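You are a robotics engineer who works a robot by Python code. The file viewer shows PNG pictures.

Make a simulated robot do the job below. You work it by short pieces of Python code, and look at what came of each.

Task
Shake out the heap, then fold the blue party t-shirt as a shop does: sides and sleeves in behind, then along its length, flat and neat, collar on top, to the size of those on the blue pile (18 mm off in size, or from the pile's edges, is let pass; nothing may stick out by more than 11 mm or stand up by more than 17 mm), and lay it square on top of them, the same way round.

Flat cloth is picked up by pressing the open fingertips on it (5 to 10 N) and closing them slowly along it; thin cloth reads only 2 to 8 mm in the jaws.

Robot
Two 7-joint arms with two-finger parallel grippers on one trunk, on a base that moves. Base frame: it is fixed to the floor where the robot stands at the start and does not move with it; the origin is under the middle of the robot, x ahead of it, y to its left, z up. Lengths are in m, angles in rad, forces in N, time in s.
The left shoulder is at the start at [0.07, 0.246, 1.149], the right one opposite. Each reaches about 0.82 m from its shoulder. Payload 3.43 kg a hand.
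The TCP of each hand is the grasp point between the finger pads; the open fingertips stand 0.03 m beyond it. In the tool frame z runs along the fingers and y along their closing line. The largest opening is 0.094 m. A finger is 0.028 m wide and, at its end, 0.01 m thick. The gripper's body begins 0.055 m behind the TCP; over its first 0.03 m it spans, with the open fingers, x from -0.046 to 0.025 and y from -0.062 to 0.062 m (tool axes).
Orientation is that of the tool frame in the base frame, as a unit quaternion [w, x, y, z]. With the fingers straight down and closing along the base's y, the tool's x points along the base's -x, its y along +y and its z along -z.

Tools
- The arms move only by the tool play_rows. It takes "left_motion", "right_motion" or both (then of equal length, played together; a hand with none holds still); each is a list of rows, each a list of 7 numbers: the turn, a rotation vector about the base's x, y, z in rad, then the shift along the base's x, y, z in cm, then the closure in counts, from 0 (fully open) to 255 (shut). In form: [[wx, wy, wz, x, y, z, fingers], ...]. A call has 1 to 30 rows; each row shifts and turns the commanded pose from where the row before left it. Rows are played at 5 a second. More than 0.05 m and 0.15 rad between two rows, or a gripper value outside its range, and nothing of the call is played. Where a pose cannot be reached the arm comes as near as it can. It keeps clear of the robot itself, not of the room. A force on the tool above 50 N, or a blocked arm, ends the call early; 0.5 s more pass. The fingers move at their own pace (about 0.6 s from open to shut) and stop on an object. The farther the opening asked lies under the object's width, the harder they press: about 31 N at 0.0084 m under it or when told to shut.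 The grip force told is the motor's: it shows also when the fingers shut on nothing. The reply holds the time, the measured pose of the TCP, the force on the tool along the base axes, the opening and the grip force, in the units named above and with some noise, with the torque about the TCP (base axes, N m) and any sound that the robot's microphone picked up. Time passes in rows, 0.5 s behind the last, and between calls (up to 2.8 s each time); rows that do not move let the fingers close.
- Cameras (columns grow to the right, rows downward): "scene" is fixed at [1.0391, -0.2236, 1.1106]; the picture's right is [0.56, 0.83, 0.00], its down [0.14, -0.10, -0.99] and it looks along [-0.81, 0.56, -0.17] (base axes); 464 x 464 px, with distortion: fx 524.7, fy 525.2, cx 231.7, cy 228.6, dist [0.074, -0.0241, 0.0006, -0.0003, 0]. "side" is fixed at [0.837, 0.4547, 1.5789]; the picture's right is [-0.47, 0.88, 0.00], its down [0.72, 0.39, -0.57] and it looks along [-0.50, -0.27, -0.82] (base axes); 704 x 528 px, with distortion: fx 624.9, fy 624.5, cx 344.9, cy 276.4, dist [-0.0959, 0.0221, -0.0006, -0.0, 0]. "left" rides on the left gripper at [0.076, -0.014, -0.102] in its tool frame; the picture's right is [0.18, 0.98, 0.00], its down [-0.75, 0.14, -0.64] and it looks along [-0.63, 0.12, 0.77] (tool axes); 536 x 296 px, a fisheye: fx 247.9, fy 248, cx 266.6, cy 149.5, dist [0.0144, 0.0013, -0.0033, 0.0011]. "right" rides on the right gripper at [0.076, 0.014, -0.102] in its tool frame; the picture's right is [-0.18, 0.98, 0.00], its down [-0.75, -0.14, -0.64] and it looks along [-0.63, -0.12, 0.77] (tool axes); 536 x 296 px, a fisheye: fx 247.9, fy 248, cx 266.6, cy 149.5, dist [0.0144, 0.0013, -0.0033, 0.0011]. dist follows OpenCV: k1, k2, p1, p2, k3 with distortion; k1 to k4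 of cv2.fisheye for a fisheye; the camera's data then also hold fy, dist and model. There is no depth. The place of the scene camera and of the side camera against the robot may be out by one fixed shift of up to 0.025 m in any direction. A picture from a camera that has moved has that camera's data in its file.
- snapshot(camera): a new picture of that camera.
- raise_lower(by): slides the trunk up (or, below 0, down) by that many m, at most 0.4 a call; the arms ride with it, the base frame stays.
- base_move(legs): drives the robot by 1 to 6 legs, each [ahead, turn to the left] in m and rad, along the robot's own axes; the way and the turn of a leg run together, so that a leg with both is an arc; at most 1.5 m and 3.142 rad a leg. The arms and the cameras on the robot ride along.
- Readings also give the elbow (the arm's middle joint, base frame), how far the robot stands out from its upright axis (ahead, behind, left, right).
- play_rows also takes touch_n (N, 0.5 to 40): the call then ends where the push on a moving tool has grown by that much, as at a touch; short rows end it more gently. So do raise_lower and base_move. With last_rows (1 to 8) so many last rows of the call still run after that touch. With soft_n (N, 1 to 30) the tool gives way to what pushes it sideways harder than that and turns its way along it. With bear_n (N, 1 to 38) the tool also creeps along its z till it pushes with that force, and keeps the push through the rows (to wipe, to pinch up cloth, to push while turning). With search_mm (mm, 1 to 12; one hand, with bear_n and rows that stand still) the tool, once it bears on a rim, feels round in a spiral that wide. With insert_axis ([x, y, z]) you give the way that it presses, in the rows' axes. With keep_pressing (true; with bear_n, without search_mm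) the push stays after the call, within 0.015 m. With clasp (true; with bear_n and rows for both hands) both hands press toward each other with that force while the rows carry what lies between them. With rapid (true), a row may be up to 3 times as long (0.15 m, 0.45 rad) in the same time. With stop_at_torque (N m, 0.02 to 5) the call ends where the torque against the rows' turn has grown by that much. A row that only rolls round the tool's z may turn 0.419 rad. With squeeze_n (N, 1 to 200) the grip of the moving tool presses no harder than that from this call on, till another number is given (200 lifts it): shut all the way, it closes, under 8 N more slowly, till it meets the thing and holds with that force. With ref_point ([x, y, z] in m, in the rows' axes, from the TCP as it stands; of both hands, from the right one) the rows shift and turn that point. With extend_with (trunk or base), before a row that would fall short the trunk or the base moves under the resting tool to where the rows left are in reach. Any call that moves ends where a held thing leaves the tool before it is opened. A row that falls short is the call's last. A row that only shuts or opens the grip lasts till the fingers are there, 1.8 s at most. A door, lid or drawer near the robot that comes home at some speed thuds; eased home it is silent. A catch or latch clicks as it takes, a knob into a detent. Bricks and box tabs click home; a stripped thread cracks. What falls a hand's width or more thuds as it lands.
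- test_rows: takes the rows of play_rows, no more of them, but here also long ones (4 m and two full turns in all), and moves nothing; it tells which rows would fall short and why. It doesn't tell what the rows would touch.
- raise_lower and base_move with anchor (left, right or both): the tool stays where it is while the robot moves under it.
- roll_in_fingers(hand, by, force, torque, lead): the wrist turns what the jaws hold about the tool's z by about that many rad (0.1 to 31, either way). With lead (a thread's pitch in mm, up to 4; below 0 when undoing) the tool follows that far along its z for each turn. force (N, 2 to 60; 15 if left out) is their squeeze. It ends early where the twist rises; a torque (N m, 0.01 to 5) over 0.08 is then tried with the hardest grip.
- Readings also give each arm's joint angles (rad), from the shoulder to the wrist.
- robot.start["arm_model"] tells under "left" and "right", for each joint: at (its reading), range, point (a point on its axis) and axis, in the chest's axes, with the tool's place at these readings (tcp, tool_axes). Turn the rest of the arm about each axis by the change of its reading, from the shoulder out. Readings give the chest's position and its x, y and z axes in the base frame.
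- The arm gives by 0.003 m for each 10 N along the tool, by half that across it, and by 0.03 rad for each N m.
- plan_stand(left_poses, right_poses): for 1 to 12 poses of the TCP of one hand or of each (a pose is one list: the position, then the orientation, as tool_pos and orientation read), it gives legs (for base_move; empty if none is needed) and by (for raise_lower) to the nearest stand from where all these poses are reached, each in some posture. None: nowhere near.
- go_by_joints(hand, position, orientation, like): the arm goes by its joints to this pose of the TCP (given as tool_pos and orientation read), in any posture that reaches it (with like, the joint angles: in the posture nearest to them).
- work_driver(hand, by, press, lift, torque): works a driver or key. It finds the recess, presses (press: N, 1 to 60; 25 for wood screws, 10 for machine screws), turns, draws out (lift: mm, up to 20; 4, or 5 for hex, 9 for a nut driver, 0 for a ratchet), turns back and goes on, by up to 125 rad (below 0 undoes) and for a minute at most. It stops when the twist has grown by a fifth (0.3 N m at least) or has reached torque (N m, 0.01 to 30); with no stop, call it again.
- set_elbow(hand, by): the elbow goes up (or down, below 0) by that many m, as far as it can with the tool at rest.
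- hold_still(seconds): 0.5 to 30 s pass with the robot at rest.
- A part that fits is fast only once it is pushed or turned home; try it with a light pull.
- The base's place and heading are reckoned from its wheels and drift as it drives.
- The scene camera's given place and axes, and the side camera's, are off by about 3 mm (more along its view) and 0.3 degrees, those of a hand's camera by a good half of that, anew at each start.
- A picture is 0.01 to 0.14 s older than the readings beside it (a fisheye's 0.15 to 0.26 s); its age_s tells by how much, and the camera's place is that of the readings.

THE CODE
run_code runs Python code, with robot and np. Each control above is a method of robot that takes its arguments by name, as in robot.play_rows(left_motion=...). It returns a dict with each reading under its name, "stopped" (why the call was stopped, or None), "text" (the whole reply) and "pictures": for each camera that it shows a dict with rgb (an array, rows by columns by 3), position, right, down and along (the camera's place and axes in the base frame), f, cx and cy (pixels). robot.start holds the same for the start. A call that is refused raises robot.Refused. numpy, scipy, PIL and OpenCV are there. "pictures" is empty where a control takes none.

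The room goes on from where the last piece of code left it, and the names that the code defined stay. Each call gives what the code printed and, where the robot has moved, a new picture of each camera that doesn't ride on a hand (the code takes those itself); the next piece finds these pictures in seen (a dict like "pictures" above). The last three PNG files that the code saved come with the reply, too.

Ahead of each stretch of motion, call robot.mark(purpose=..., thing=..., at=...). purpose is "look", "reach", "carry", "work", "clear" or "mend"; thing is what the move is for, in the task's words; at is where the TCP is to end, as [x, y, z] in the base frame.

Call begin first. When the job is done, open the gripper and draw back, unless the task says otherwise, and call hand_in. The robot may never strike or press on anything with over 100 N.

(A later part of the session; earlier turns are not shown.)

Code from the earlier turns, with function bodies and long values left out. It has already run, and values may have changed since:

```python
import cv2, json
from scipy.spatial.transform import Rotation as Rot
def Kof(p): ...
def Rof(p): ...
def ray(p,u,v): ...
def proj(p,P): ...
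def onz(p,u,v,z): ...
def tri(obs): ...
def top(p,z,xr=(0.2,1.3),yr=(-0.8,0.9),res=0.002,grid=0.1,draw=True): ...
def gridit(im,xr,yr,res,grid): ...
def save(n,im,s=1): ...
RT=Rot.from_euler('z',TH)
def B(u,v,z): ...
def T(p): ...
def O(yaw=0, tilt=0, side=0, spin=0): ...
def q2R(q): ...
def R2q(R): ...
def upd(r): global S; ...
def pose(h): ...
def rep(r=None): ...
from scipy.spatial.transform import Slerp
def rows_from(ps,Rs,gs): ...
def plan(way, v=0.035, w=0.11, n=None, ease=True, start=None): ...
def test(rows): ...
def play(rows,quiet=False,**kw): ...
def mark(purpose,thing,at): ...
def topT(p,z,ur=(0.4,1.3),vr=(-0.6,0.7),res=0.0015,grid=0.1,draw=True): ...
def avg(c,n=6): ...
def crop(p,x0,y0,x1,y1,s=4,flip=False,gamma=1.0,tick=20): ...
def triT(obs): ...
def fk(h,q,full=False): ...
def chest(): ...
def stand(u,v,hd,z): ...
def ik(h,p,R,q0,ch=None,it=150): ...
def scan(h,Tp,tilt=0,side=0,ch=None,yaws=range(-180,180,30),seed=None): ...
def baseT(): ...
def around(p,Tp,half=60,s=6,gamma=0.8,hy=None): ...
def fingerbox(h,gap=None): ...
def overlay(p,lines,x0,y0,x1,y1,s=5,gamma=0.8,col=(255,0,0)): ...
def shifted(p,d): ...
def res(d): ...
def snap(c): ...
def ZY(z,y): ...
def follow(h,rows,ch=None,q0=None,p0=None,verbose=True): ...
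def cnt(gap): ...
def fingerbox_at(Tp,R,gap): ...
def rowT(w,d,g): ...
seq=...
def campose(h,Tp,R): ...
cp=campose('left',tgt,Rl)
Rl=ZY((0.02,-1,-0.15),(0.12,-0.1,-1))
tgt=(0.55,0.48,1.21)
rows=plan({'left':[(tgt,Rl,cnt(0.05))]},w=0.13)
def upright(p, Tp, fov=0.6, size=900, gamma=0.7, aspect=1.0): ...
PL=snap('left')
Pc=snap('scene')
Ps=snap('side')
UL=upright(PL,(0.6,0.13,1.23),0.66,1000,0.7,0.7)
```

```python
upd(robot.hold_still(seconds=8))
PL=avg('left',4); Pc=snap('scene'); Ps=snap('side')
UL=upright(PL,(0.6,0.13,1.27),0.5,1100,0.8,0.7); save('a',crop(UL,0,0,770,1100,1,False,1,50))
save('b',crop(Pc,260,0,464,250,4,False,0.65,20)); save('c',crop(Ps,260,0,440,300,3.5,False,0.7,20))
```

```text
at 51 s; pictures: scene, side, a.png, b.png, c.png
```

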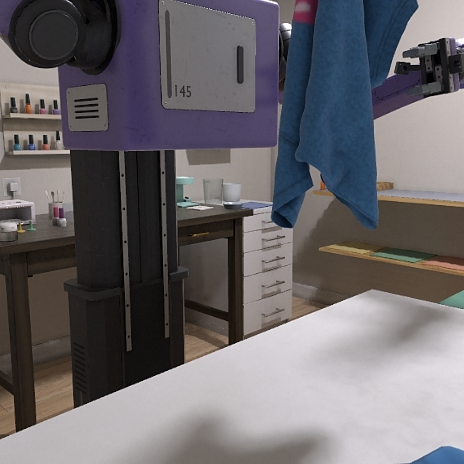

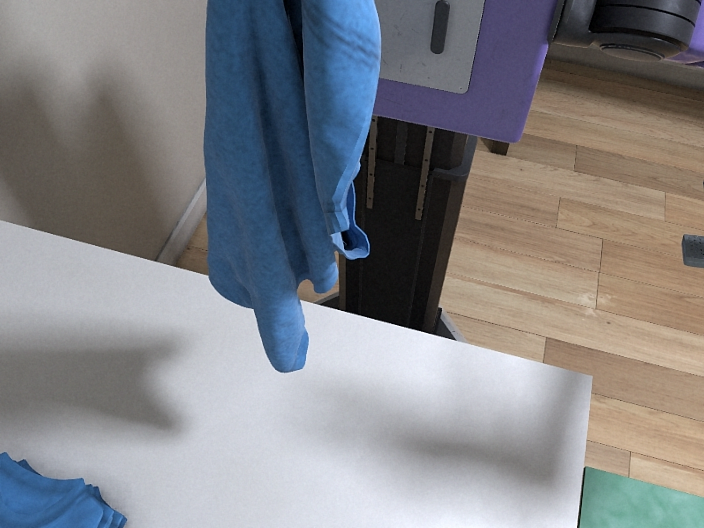

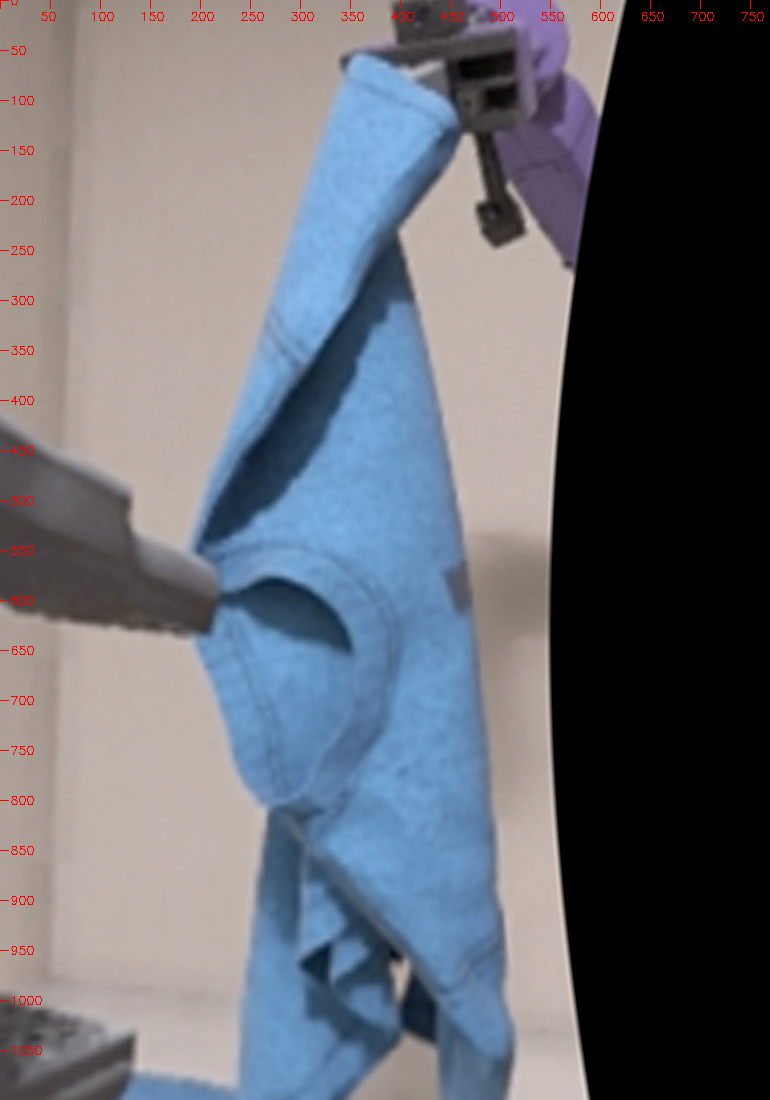

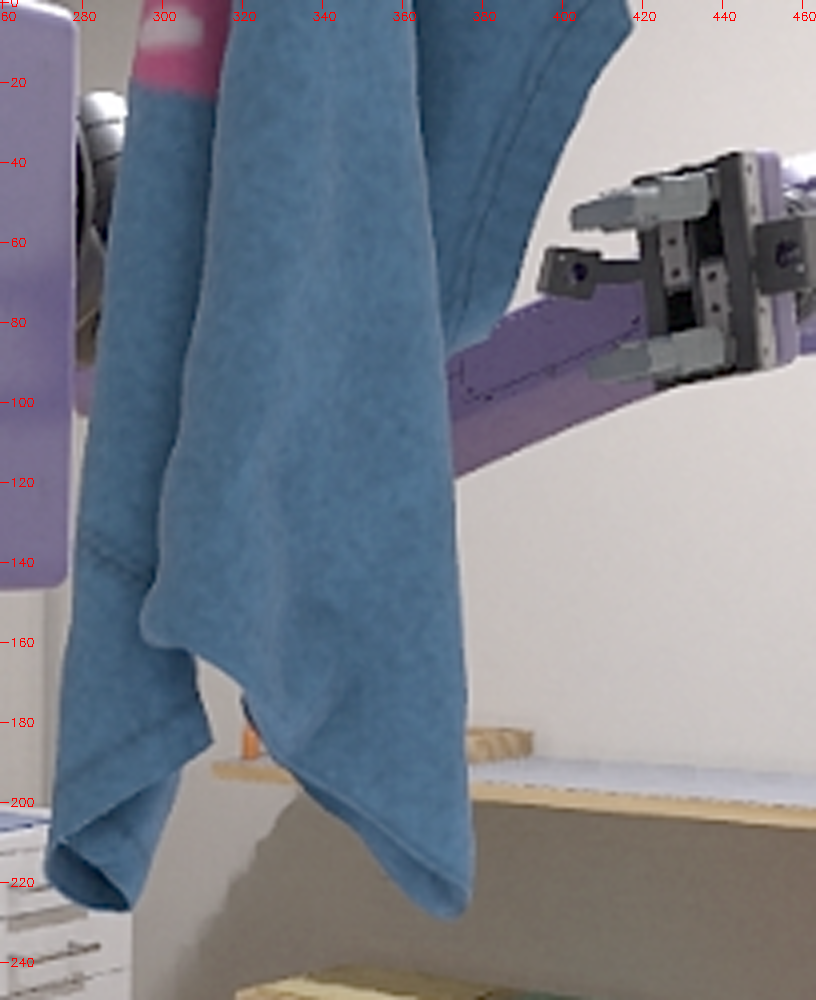

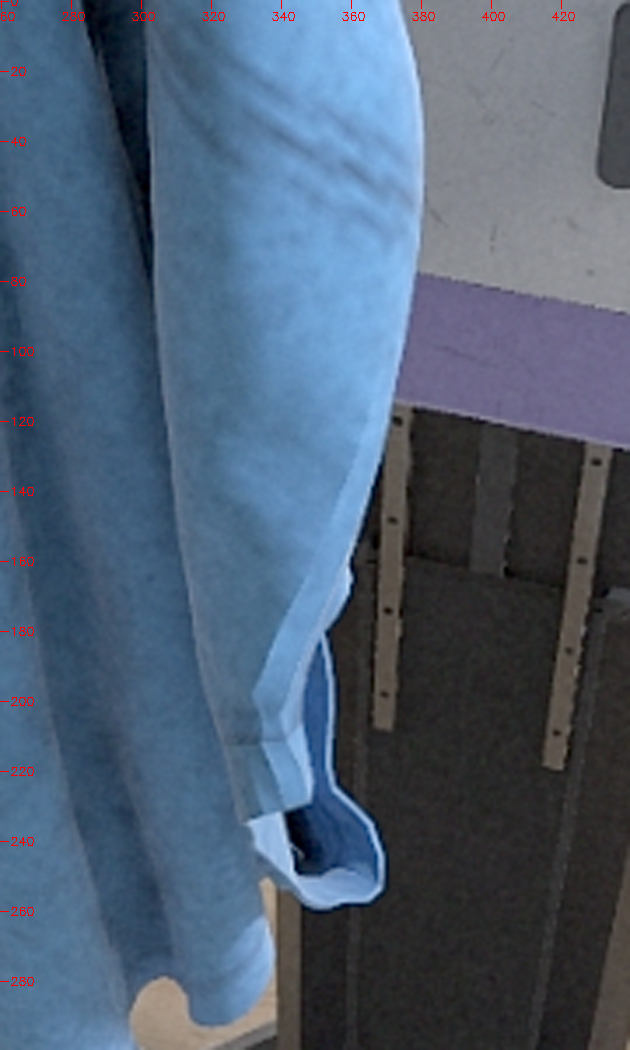

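```python
print('shoulder pt',triT([(UL,303,368),(Ps,379,58)]))
print('seam mid',triT([(UL,268,322),(Ps,345,42)]))
print('collar base',triT([(UL,200,548),(Ps,342,211)]))
print('collar tip',triT([(Pc,417,8),(Ps,338,233)]))
print('low collar tip',triT([(Pc,378,86),(UL,280,806)]))
def curve_match(pa,ptsa,pb,ptsb):
    # for points of a curve in a, the place on the polyline in b nearest to the epipolar line
    dense=np.concatenate([np.linspace(ptsb[i],ptsb[i+1],40) for i in range(len(ptsb)-1)])
    for a in ptsa:
        best=min((tri([(pa,*a),(pb,*b)])[1][0],tuple(b)) for b in dense)
        print(a,np.round(best[1]),triT([(pa,*a),(pb,*best[1])]))
curve_match(Ps,[(375,0),(380,40),(378,75),(370,125),(358,165),(345,200)],UL,[(460,130),(395,230),(350,305),(303,372),(255,440),(205,540)])
```

```text
shoulder pt (array([0.6117, 0.2043, 1.34  ]), [0.0025, 0.0025])
seam mid (array([0.6338, 0.1904, 1.3641]), [0.0011, 0.0011])
collar base (array([0.6631, 0.1975, 1.2652]), [0.0025, 0.0025])
collar tip (array([0.6709, 0.1976, 1.246 ]), [0.0014, 0.0014])
low collar tip (array([0.6211, 0.2073, 1.1629]), [0.0016, 0.0016])
(375, 0) [355. 297.] (array([0.5938, 0.1963, 1.3683]), [0.0002, 0.0002])
(380, 40) [326. 339.] (array([0.6039, 0.2028, 1.3496]), [0.0001, 0.0001])
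(378, 75) [298. 379.] (array([0.6149, 0.2053, 1.3334]), [0.0, 0.0])
(370, 125) [256. 438.] (array([0.6325, 0.2061, 1.3099]), [0.0001, 0.0001])
(358, 165) [228. 494.] (array([0.6462, 0.2029, 1.2881]), [0.0002, 0.0002])
(345, 200) [205. 540.] (array([0.6591, 0.1984, 1.2693]), [0.001, 0.001])
at 51 s; pictures: none, as the robot has not moved
```

```python
pR,RR=pose('right'); gp=T(pR+RR.apply([0,0,0.022])); print(gp)
Rz=Rot.from_euler('z',-55,degrees=True)
def rotp(X): return gp+Rz.apply(np.array(X)-gp)
sp=rotp((0.6135,0.2045,1.337)); e_=Rz.apply([0.55,-0.08,-0.83]); d_=Rz.apply([0.72,-0.41,0.53]); d_-=e_*(d_@e_)/(e_@e_); d_/=np.linalg.norm(d_); nb=np.cross(d_,e_); nb/=np.linalg.norm(nb)
print(sp,e_,d_,nb)
RL=ZY(d_,np.cross(d_,-e_)); print('x',RT.inv().apply(RL.apply([1,0,0])))
pre=sp-0.10*d_
rows=plan({'right':[(rotp(T(pR)),Rz*RR)],'left':[(pre,RL,cnt(0.045))]},w=0.1)
print(len(rows['left']),test(rows)); follow('left',rows['left']); follow('right',rows['right'])
```

```text
[0.60289503 0.13750259 1.47750079]
[0.66385886 0.16724364 1.337     ] [ 0.24993488 -0.49641974 -0.83      ] [ 0.08124343 -0.84440914  0.52950233] [0.96477683 0.19999326 0.17090455]
x [-0.25021026  0.4969667   0.83091451]
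18 right hand would fall short: row 10, 11, 12, 13, 14, 15, 16 (row 10: joint 1, 7 at its end (1 is at the shoulder); short by 0.002 m and 0.052 rad; another posture of the arm reaches the last pose; with extend_with the robot looks for a place from which the rows are in reach)
left err 0.0002 q [ 2.12  1.18  0.77  2.23  1.39 -1.2   0.68] elbow [0.44 0.66 1.3 ]
right err 0.1018 q [2.94 0.52 1.31 1.54 1.82 1.7  2.97] elbow [ 0.37 -0.21  1.51]
at 51 s; pictures: scene, side
```

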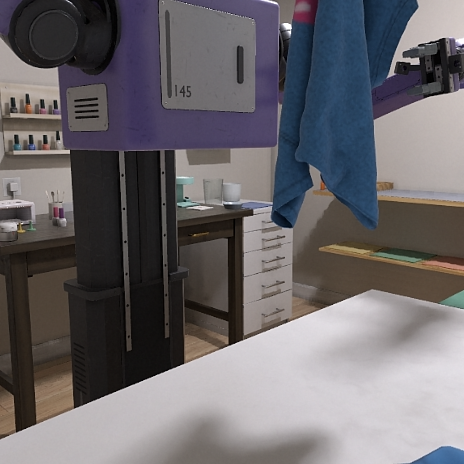

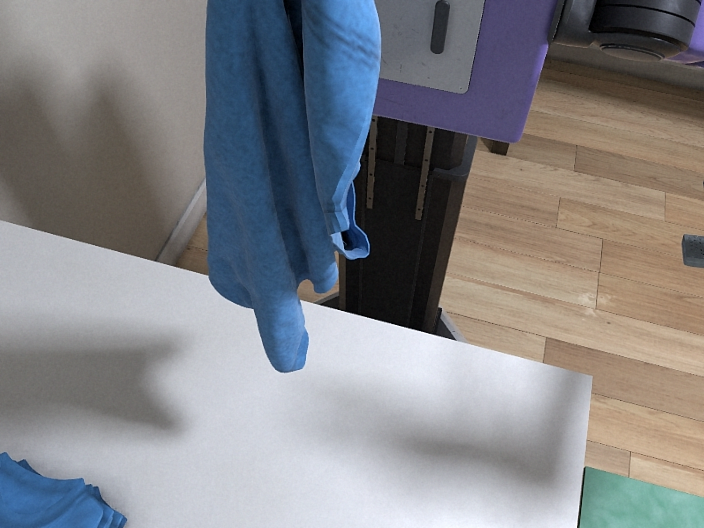

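```python
def setup(ang,sh):
    Rz=Rot.from_euler('z',ang,degrees=True); f=lambda X: gp+np.array(sh)+Rz.apply(np.array(X)-gp)
    sp=f((0.6135,0.2045,1.337)); e_=Rz.apply([0.55,-0.08,-0.83]); d_=Rz.apply([0.72,-0.41,0.53]); d_-=e_*(d_@e_)/(e_@e_); d_/=np.linalg.norm(d_)
    RL=ZY(d_,np.cross(d_,-e_))
    rows=plan({'right':[(f(T(pR)),Rz*RR)],'left':[(sp-0.10*d_,RL,cnt(0.045))]},w=0.1)
    return rows,sp,e_,d_,RL,f,Rz
for ang,sh in [(-30,(0.08,0,0)),(-35,(0.08,0.03,0)),(-40,(0.08,0.06,0)),(-40,(0.1,0.04,-0.03))]:
    rows,sp,e_,d_,RL,f,Rz=setup(ang,sh); print(ang,sh,sp.round(3),d_.round(2),test(rows)[:200]); follow('left',rows['left']); follow('right',rows['right'])
```

```text
-30 (0.08, 0, 0) [0.726 0.19  1.337] [ 0.43 -0.73  0.53] every row is in reach
left err 0.0003 q [ 2.3   1.18  0.57  2.37  1.87 -1.12  0.07] elbow [0.43 0.66 1.31]
right err 0.0002 q [2.76 0.68 1.28 1.73 2.03 1.16 2.96] elbow [ 0.41 -0.26  1.47]
-35 (0.08, 0.03, 0) [0.73  0.216 1.337] [ 0.37 -0.77  0.53] every row is in reach
left err 0.0002 q [ 2.29  1.28  0.59  2.28  1.59 -1.07  0.34] elbow [0.41 0.67 1.29]
right err 0.0112 q [2.94 0.51 1.07 1.67 2.25 1.05 2.97] elbow [ 0.38 -0.21  1.51]
-40 (0.08, 0.06, 0) [0.734 0.242 1.337] [ 0.3  -0.79  0.53] right hand would fall short: row 15, 16 (row 15: joint 1, 7 at its end (1 is at the shoulder); short by 0.005 m and 0.052 rad; another posture of the arm reaches the last pose; with extend_with the ro
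left err 0.0003 q [ 2.26  1.33  0.63  2.17  1.39 -1.12  0.63] elbow [0.4  0.67 1.28]
right err 0.0336 q [2.94 0.36 1.04 1.54 2.3  1.09 2.97] elbow [ 0.39 -0.17  1.52]
-40 (0.1, 0.04, -0.03) [0.754 0.222 1.307] [ 0.3  -0.79  0.53] right hand would fall short: row 15, 16, 17 (row 15: joint 1, 7 at its end (1 is at the shoulder); short by 0.004 m and 0.035 rad; another posture of the arm reaches the last pose; with extend_with th
left err 0.0002 q [ 2.11  1.17  0.68  2.08  1.53 -1.25  0.54] elbow [0.44 0.66 1.3 ]
right err 0.0308 q [2.94 0.41 0.97 1.65 2.33 0.96 2.97] elbow [ 0.39 -0.19  1.51]
at 51 s; pictures: scene, side
```

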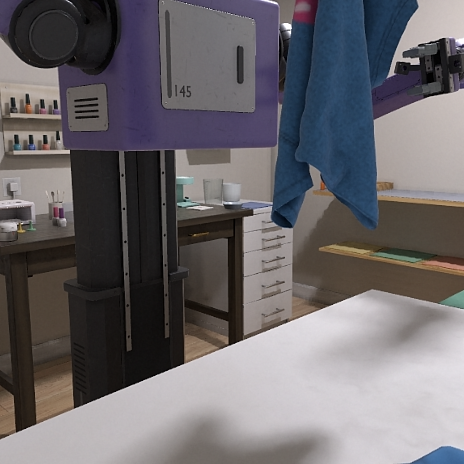

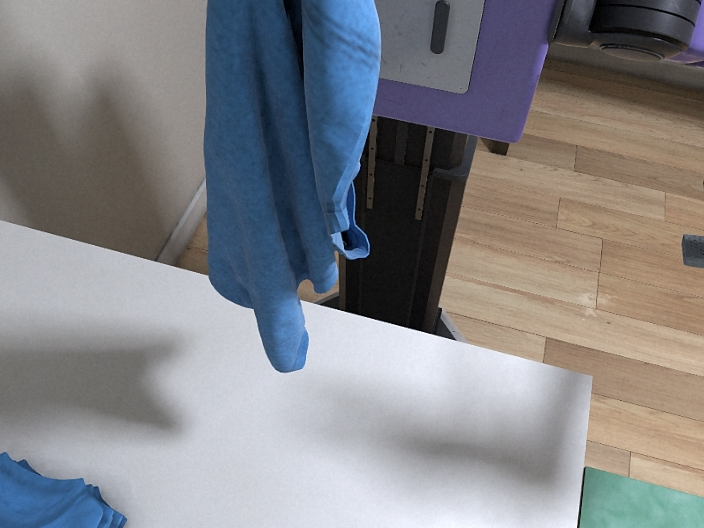

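```python
rows,sp,e_,d_,RL,f,Rz=setup(-30,(0.08,0,0))
mark('reach','shoulder of the blue party t-shirt',sp)
play(rows)
upd(robot.hold_still(seconds=5))
PL=avg('left',3); Ps=snap('side'); Pc=snap('scene')
edge=[B(*f(x)) for x in [(0.5938,0.1963,1.3683),(0.6039,0.2028,1.3496),(0.6149,0.2053,1.3334),(0.6325,0.2061,1.3099),(0.6462,0.2029,1.2881),(0.6591,0.1984,1.2693)]]
ln=[edge]+fingerbox_at(sp,RL,0.045)
save('a',overlay(PL,ln,130,0,400,200,4.5)); save('b',overlay(Ps,ln,200,0,560,400,2.6))
```

```text
left T [0.6811 0.2636 1.2832] z [ 0.43 -0.73  0.53] y [-0.79 -0.59 -0.17] F [ 0.1 -0.3 -0.2] gap 0.0455 gf 0.1 elb [0.42 0.66 1.31] q [ 2.29  1.2   0.59  2.38  1.86 -1.1   0.06]
right T [0.6712 0.1245 1.4904] z [ 0.52  0.61 -0.59] y [-0.8   0.6  -0.08] F [-1.1  0.   2.5] gap 0.0026 gf 30.9 elb [ 0.41 -0.26  1.47] q [2.76 0.68 1.28 1.73 2.03 1.16 2.96]
chest [0.245 0.151 1.247] base [0.2086, 0.1947, 0.189] t 54.8
TEXT: left joints allow a turn about the tool's z of: [3.665, -2.967] | right joints allow a turn about the tool's z of: [0.175, -5.934]
at 60 s; pictures: scene, side, a.png, b.png
```

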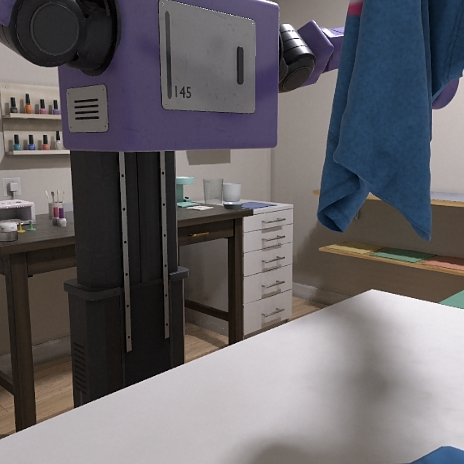

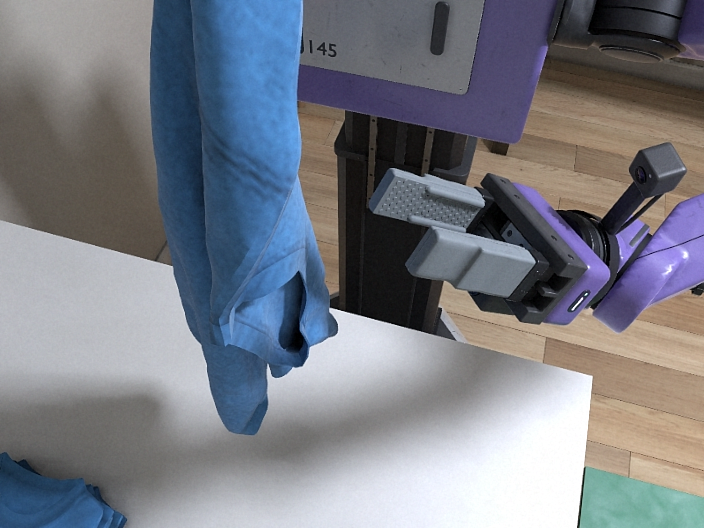

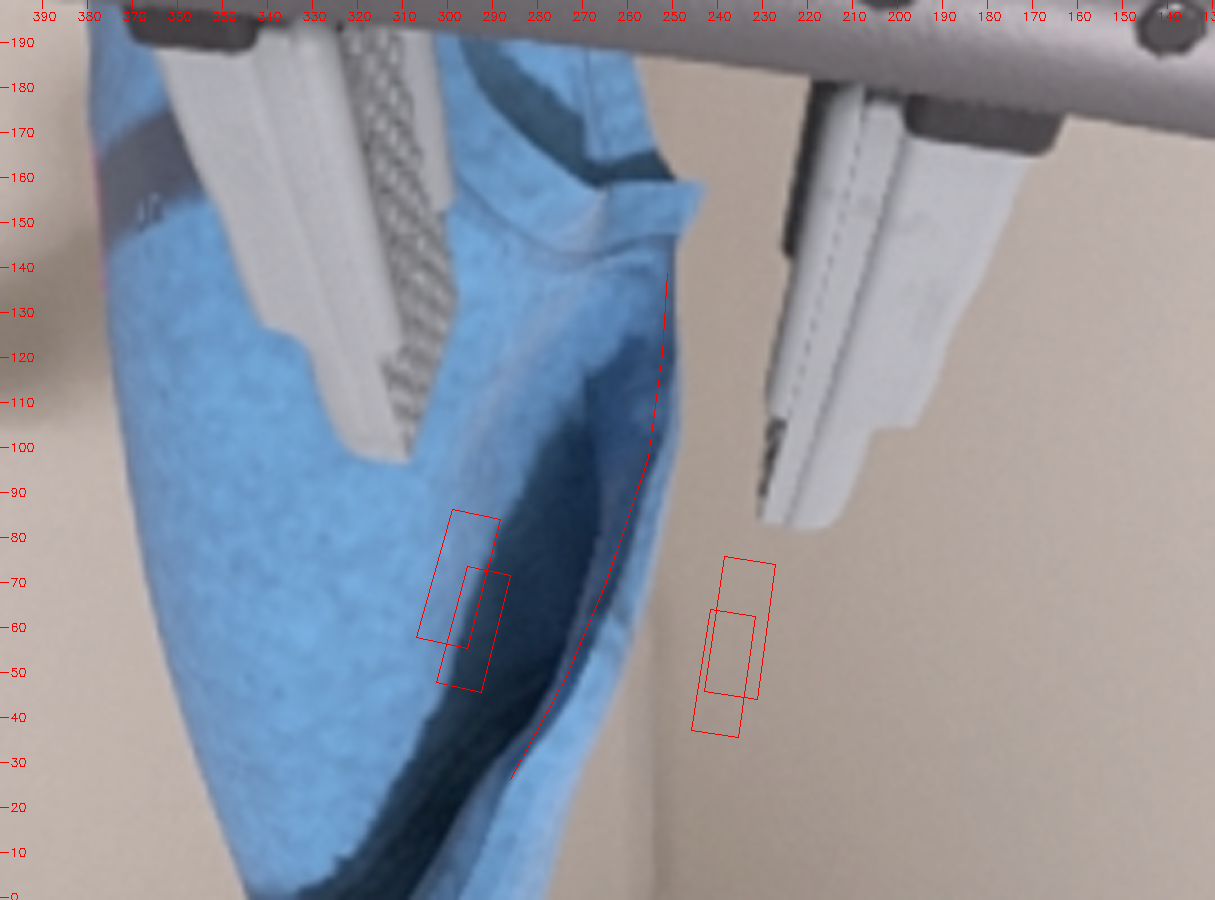

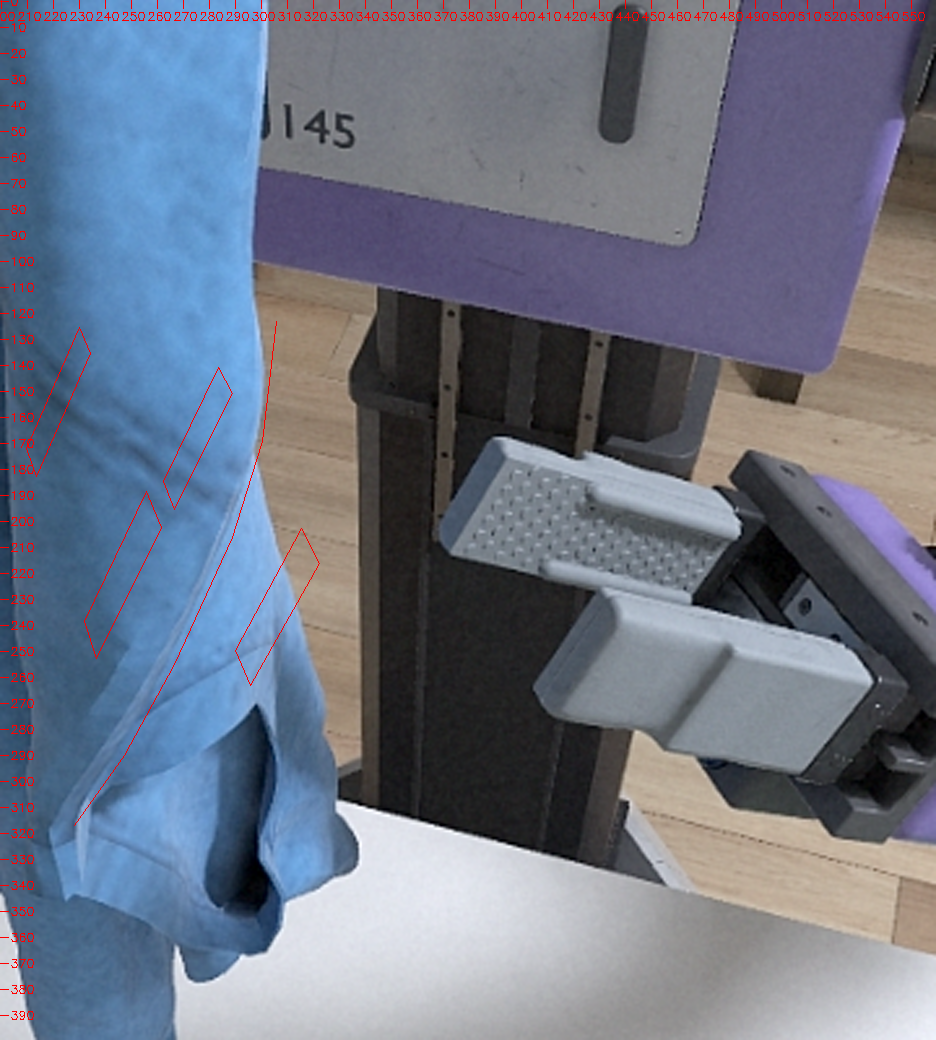

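```python
g=sp-0.002*d_+0.002*e_
rows=plan({'left':[(g-0.045*d_,RL,cnt(0.036)),(g,RL,cnt(0.036))]},v=0.025)
rows['left']+= [[0,0,0,0,0,0,200],[0,0,0,0,0,0,255],[0,0,0,0,0,0,255]]
play(rows)
PL=avg('left',3); save('a',crop(PL,130,0,400,200,4,True,0.8))
```

```text
left T [0.7258 0.1911 1.335 ] z [ 0.42 -0.74  0.53] y [-0.79 -0.58 -0.18] F [ 1.  -1.2  0.2] gap 0.0059 gf 30.6 elb [0.49 0.61 1.35] q [ 2.21  0.88  0.86  2.21  2.19 -1.09 -0.03]
right T [0.6722 0.1237 1.4901] z [ 0.52  0.61 -0.59] y [-0.8   0.6  -0.08] F [-0.6  0.3  2. ] gap 0.0026 gf 31.1 elb [ 0.41 -0.26  1.47] q [2.76 0.68 1.28 1.73 2.03 1.16 2.96]
chest [0.245 0.151 1.247] base [0.2086, 0.1947, 0.189] t 62.7
TEXT: left joints allow a turn about the tool's z of: [3.491, -3.316]
at 63 s; pictures: scene, side, a.png
```

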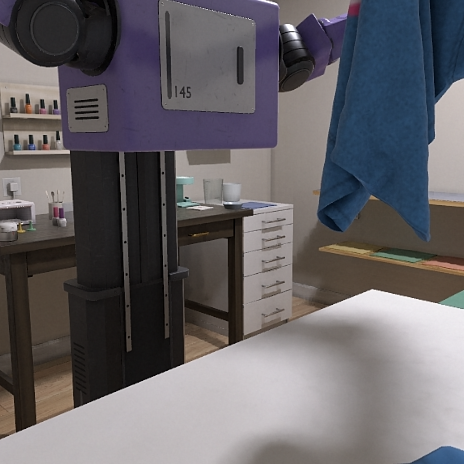

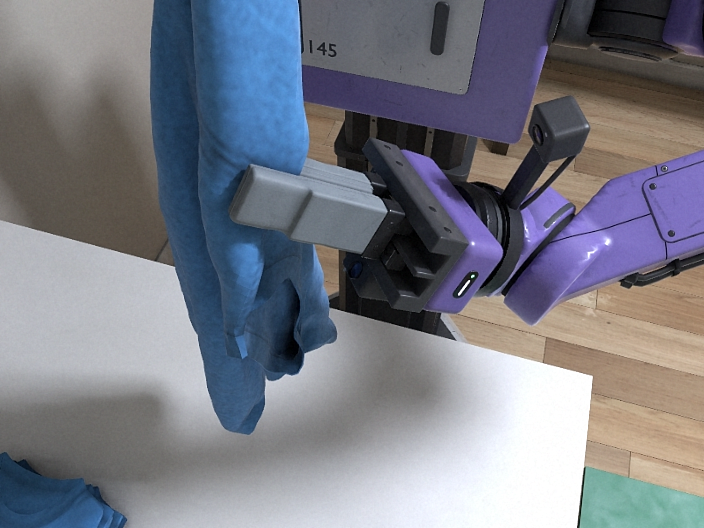

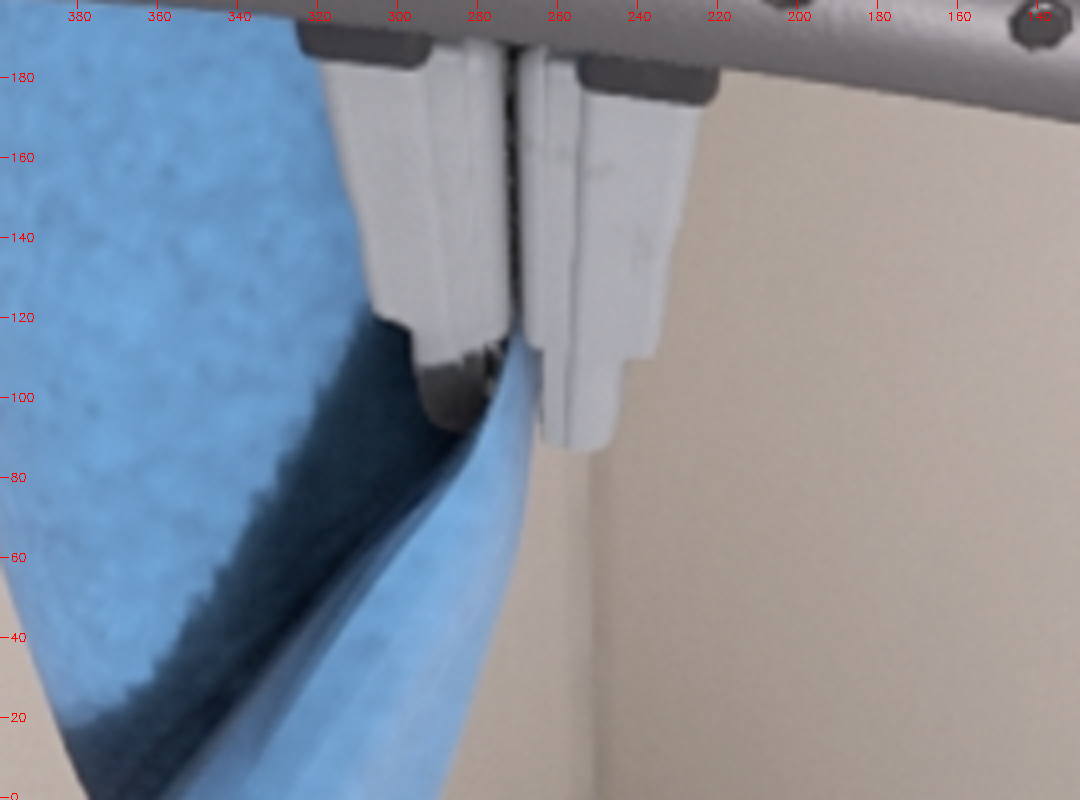

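```python
def ZX(z,x):
    z=np.array(z,float); z/=np.linalg.norm(z); return ZY(z,np.cross(z,x))
pR,RR=pose('right'); pL,RL0=pose('left'); zR=RT.inv().apply(RR.apply([0,0,1]))
RLm=ZX((0.2,-0.95,-0.2),(-1,0,0)); RLf=ZY((0.15,-0.6,-0.8),(1,0.25,0))
RRs=ZY((0.15,0.95,-0.3),(-1,0.15,0))
way={'right':[(T(pR)-0.06*zR,RR,cnt(0.05)),((0.60,-0.04,1.36),Slerp([0,1],Rot.concatenate([RR,RRs]))(0.55)),((0.58,-0.08,1.16),RRs,cnt(0.05))],
     'left':[(T(pL)+[0,0.015,0.01],RL0),((0.68,0.25,1.39),RLm),((0.62,0.27,1.42),RLf)]}
rows=plan(way,w=0.125)
rows['right']=[[0,0,0,0,0,0,cnt(0.04)]]*2+rows['right']; rows['left']=[[0,0,0,0,0,0,255]]*2+rows['left']
for r_ in rows['right']: r_[6]=cnt(0.05)
print(len(rows['left']),test(rows)); follow('left',rows['left']); follow('right',rows['right'])
```

```text
31 every row is in reach
left err 0.0002 q [ 2.94  0.88  0.97  1.85  0.06 -1.55 -0.  ] elbow [0.37 0.6  1.44]
right err 0.0001 q [2.38 2.1  0.81 2.38 2.   1.36 1.62] elbow [ 0.24 -0.36  1.14]
at 66 s; pictures: scene, side
```

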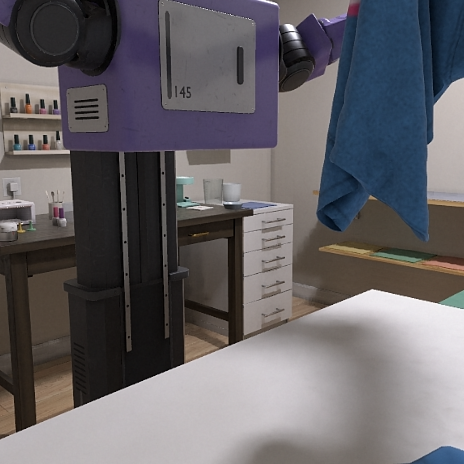

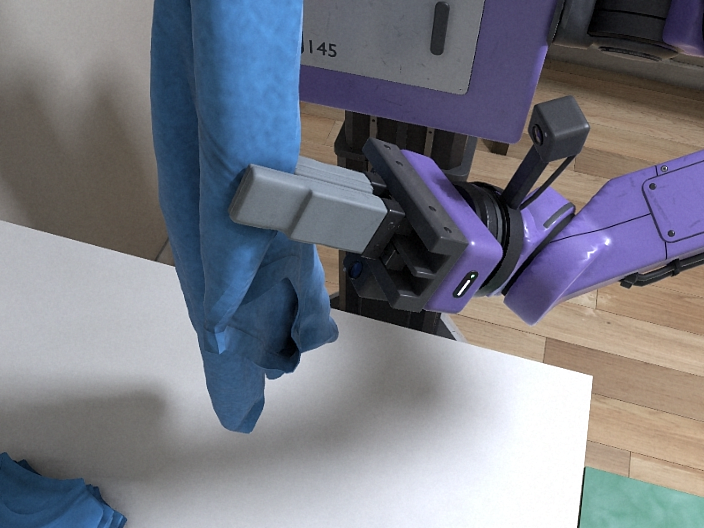

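```python
way['right'][-1]=((0.60,-0.05,1.16),RRs,cnt(0.05))
rows=plan(way,w=0.133)
rows['right']=[[0,0,0,0,0,0,cnt(0.04)]]*2+rows['right']; rows['left']=[[0,0,0,0,0,0,255]]*2+rows['left']
for r_ in rows['right']: r_[6]=cnt(0.05)
print(len(rows['left']))
mark('reach','other shoulder of the blue party t-shirt',(0.60,-0.05,1.16))
play(rows)
upd(robot.hold_still(seconds=6))
PR=avg('right',3); Ps=snap('side'); Pc=snap('scene')
UR=upright(PR,(0.62,0.22,1.2),0.6,1000,0.7,0.8); save('a',crop(UR,0,0,800,1000,1,False,1,50))
save('b',crop(Pc,260,0,464,400,2.7,False,0.6,20))
```

```text
30
left T [0.62 0.27 1.42] z [ 0.14 -0.59 -0.79] y [ 0.97  0.24 -0.  ] F [ 0.1 -0.4 -1.3] gap 0.0056 gf 31.0 elb [0.41 0.62 1.42] q [ 2.7   0.95  1.25  1.85 -0.05 -1.63  0.15]
right T [ 0.5991 -0.0494  1.1599] z [ 0.15  0.94 -0.29] y [-0.99  0.16 -0.01] F [-0.3  1.7  3.8] gap 0.0496 gf 0.0 elb [ 0.27 -0.38  1.19] q [2.28 1.9  0.83 2.38 2.19 1.11 1.63]
chest [0.245 0.151 1.248] base [0.2086, 0.1947, 0.189] t 73.0
TEXT: left joints allow a turn about the tool's z of: [4.014, -2.967] | right joints allow a turn about the tool's z of: [1.396, -4.712]
at 79 s; pictures: scene, side, a.png, b.png
```

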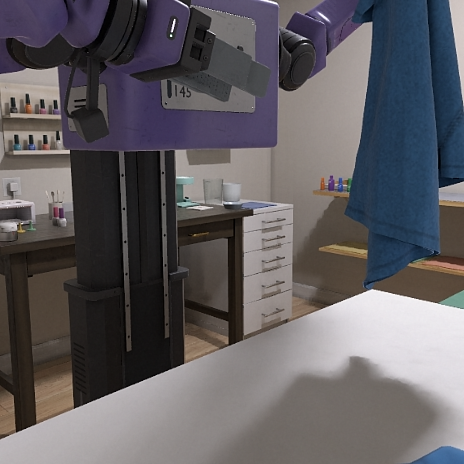

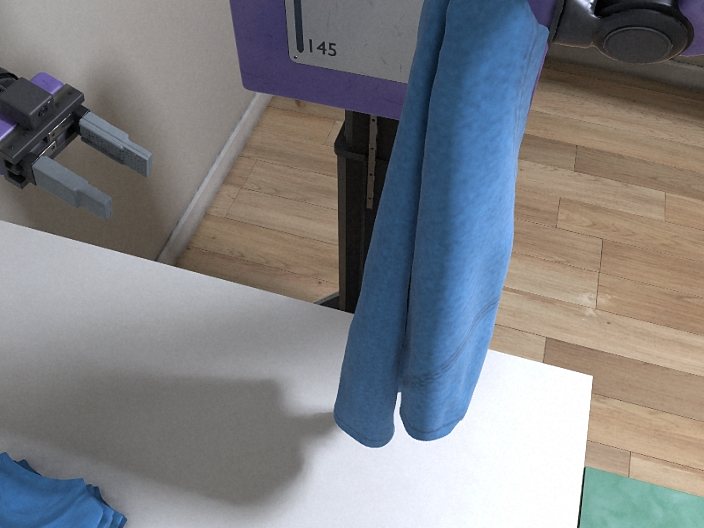

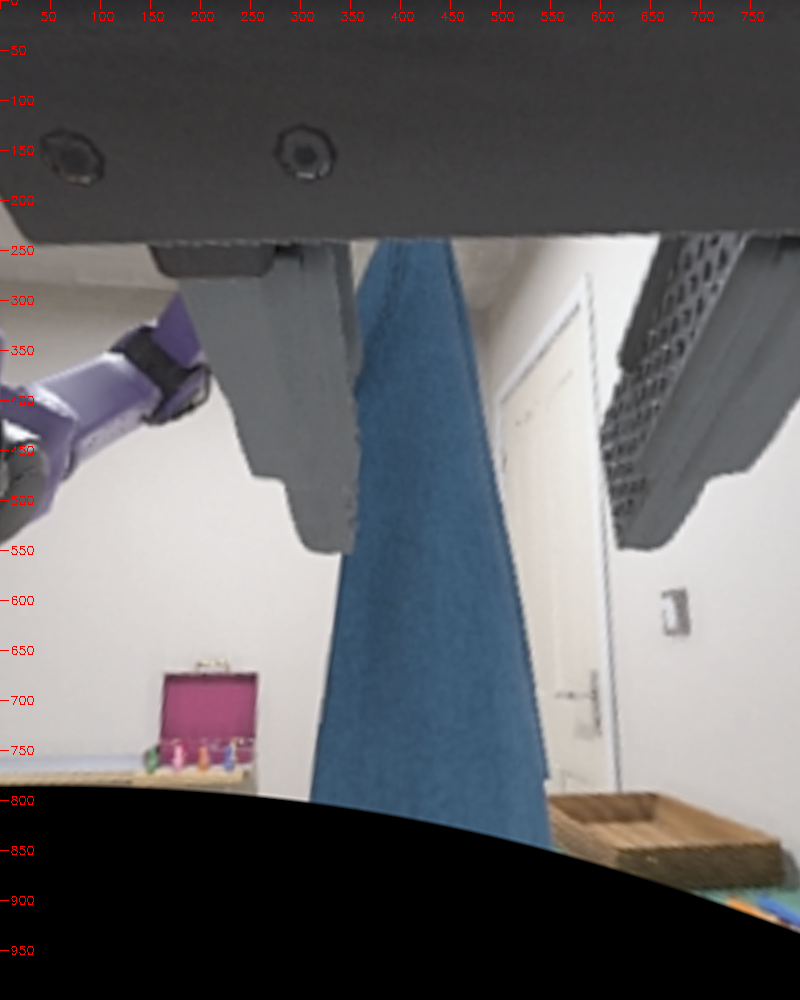

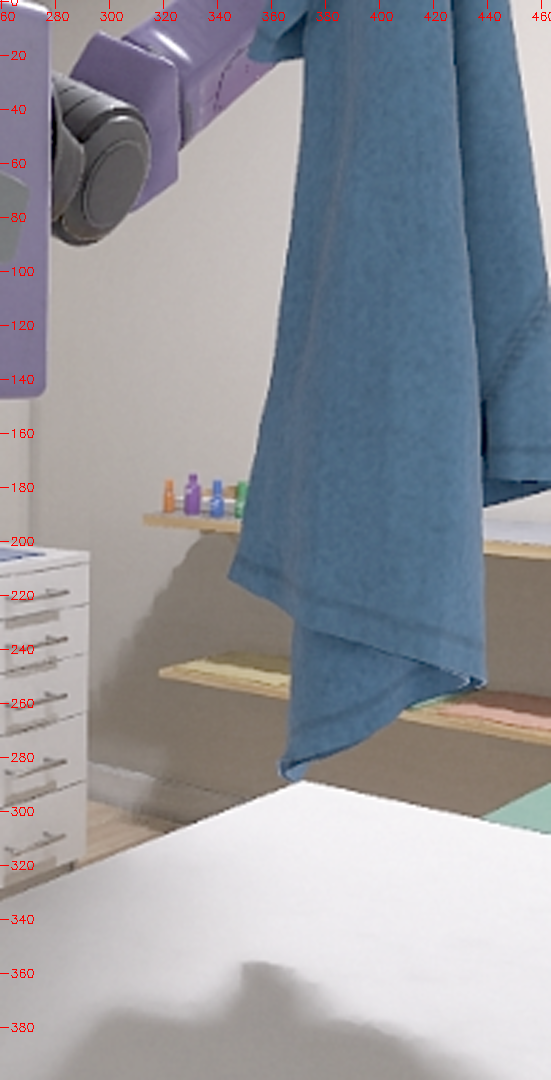

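```python
PL=avg('left',3); save('a',crop(PL,0,0,536,296,2.4,True,0.7,50)); save('b',crop(Ps,300,0,600,460,2.4,False,0.7,20))
```

```text
at 79 s; pictures: a.png, b.png
```

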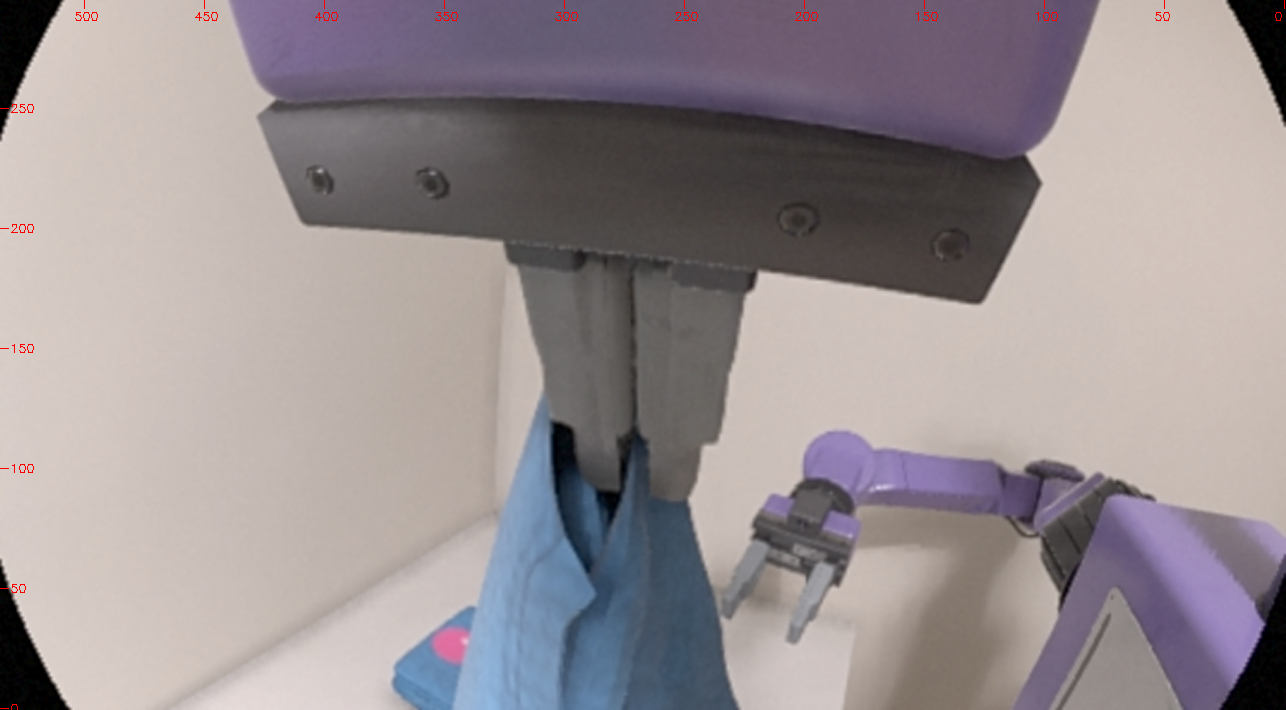

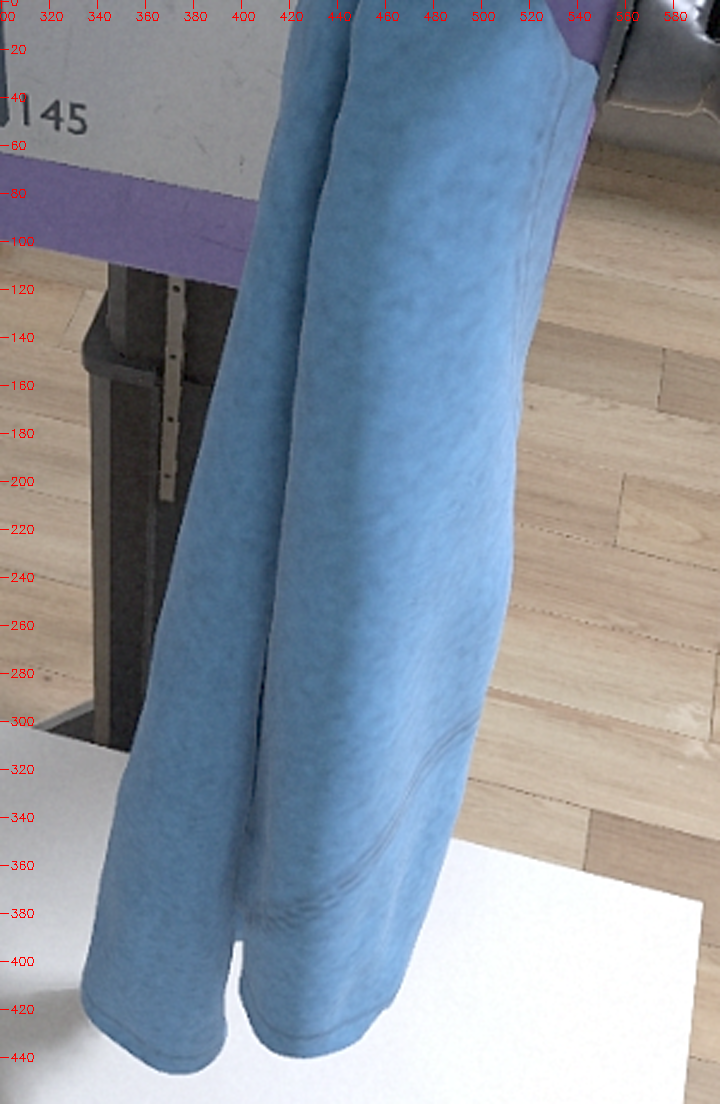

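```python
RL2=ZX((0.68,0,-0.73),(0.73,0,0.68))
rows=plan({'left':[((0.70,0.22,1.39),RL2)]},w=0.12)
print(len(rows['left']),test(rows)); follow('left',rows['left'])
```

```text
20 every row is in reach
left err 0.0002 q [ 2.38  0.59  1.6   1.88 -0.86 -1.97 -1.2 ] elbow [0.49 0.53 1.43]
at 79 s; pictures: scene, side
```

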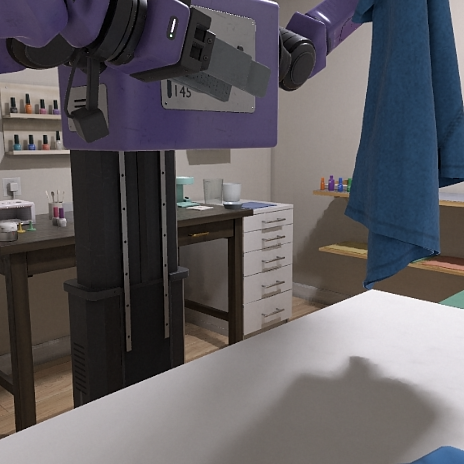

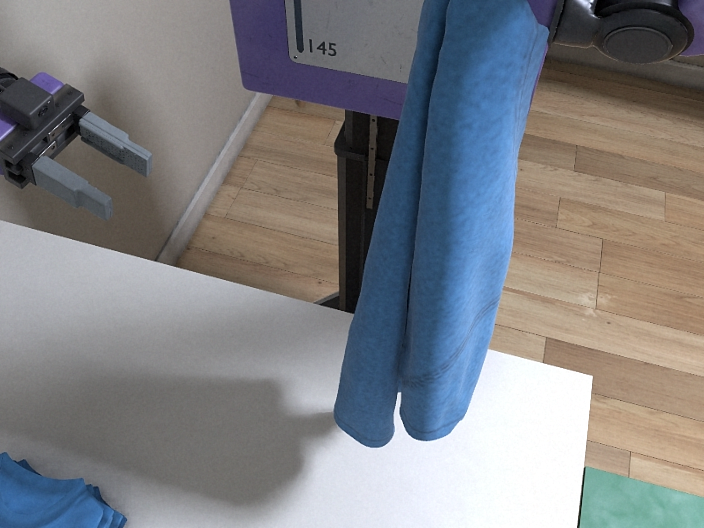

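```python
rows=plan({'left':[((0.67,0.20,1.39),RL2)]},w=0.12)
print(test(rows))
mark('work','blue party t-shirt: turn its other shoulder to the right hand',(0.67,0.20,1.39))
play(rows)
upd(robot.hold_still(seconds=7))
PR=avg('right',3); Ps=snap('side'); Pc=snap('scene')
UR=upright(PR,(0.64,0.18,1.2),0.6,1000,0.6,0.8); save('a',crop(UR,0,0,800,1000,1,False,1,50))
save('b',crop(Pc,260,0,464,400,2.7,False,0.6,20))
```

```text
every row is in reach
left T [0.6696 0.1995 1.3899] z [ 0.68 -0.01 -0.73] y [-0.   -1.    0.01] F [-1.1  1.3 -1.2] gap 0.0057 gf 31.1 elb [0.48 0.52 1.45] q [ 2.44  0.55  1.59  1.92 -0.79 -1.97 -1.12]
right T [ 0.5992 -0.0499  1.1602] z [ 0.15  0.94 -0.3 ] y [-0.99  0.16 -0.01] F [-0.5  1.3  3.6] gap 0.0496 gf 0.0 elb [ 0.27 -0.38  1.19] q [2.28 1.9  0.83 2.38 2.19 1.11 1.63]
chest [0.245 0.15  1.248] base [0.2086, 0.1947, 0.189] t 83.7
TEXT: left joints allow a turn about the tool's z of: [2.443, -4.363]
at 91 s; pictures: scene, side, a.png, b.png
```

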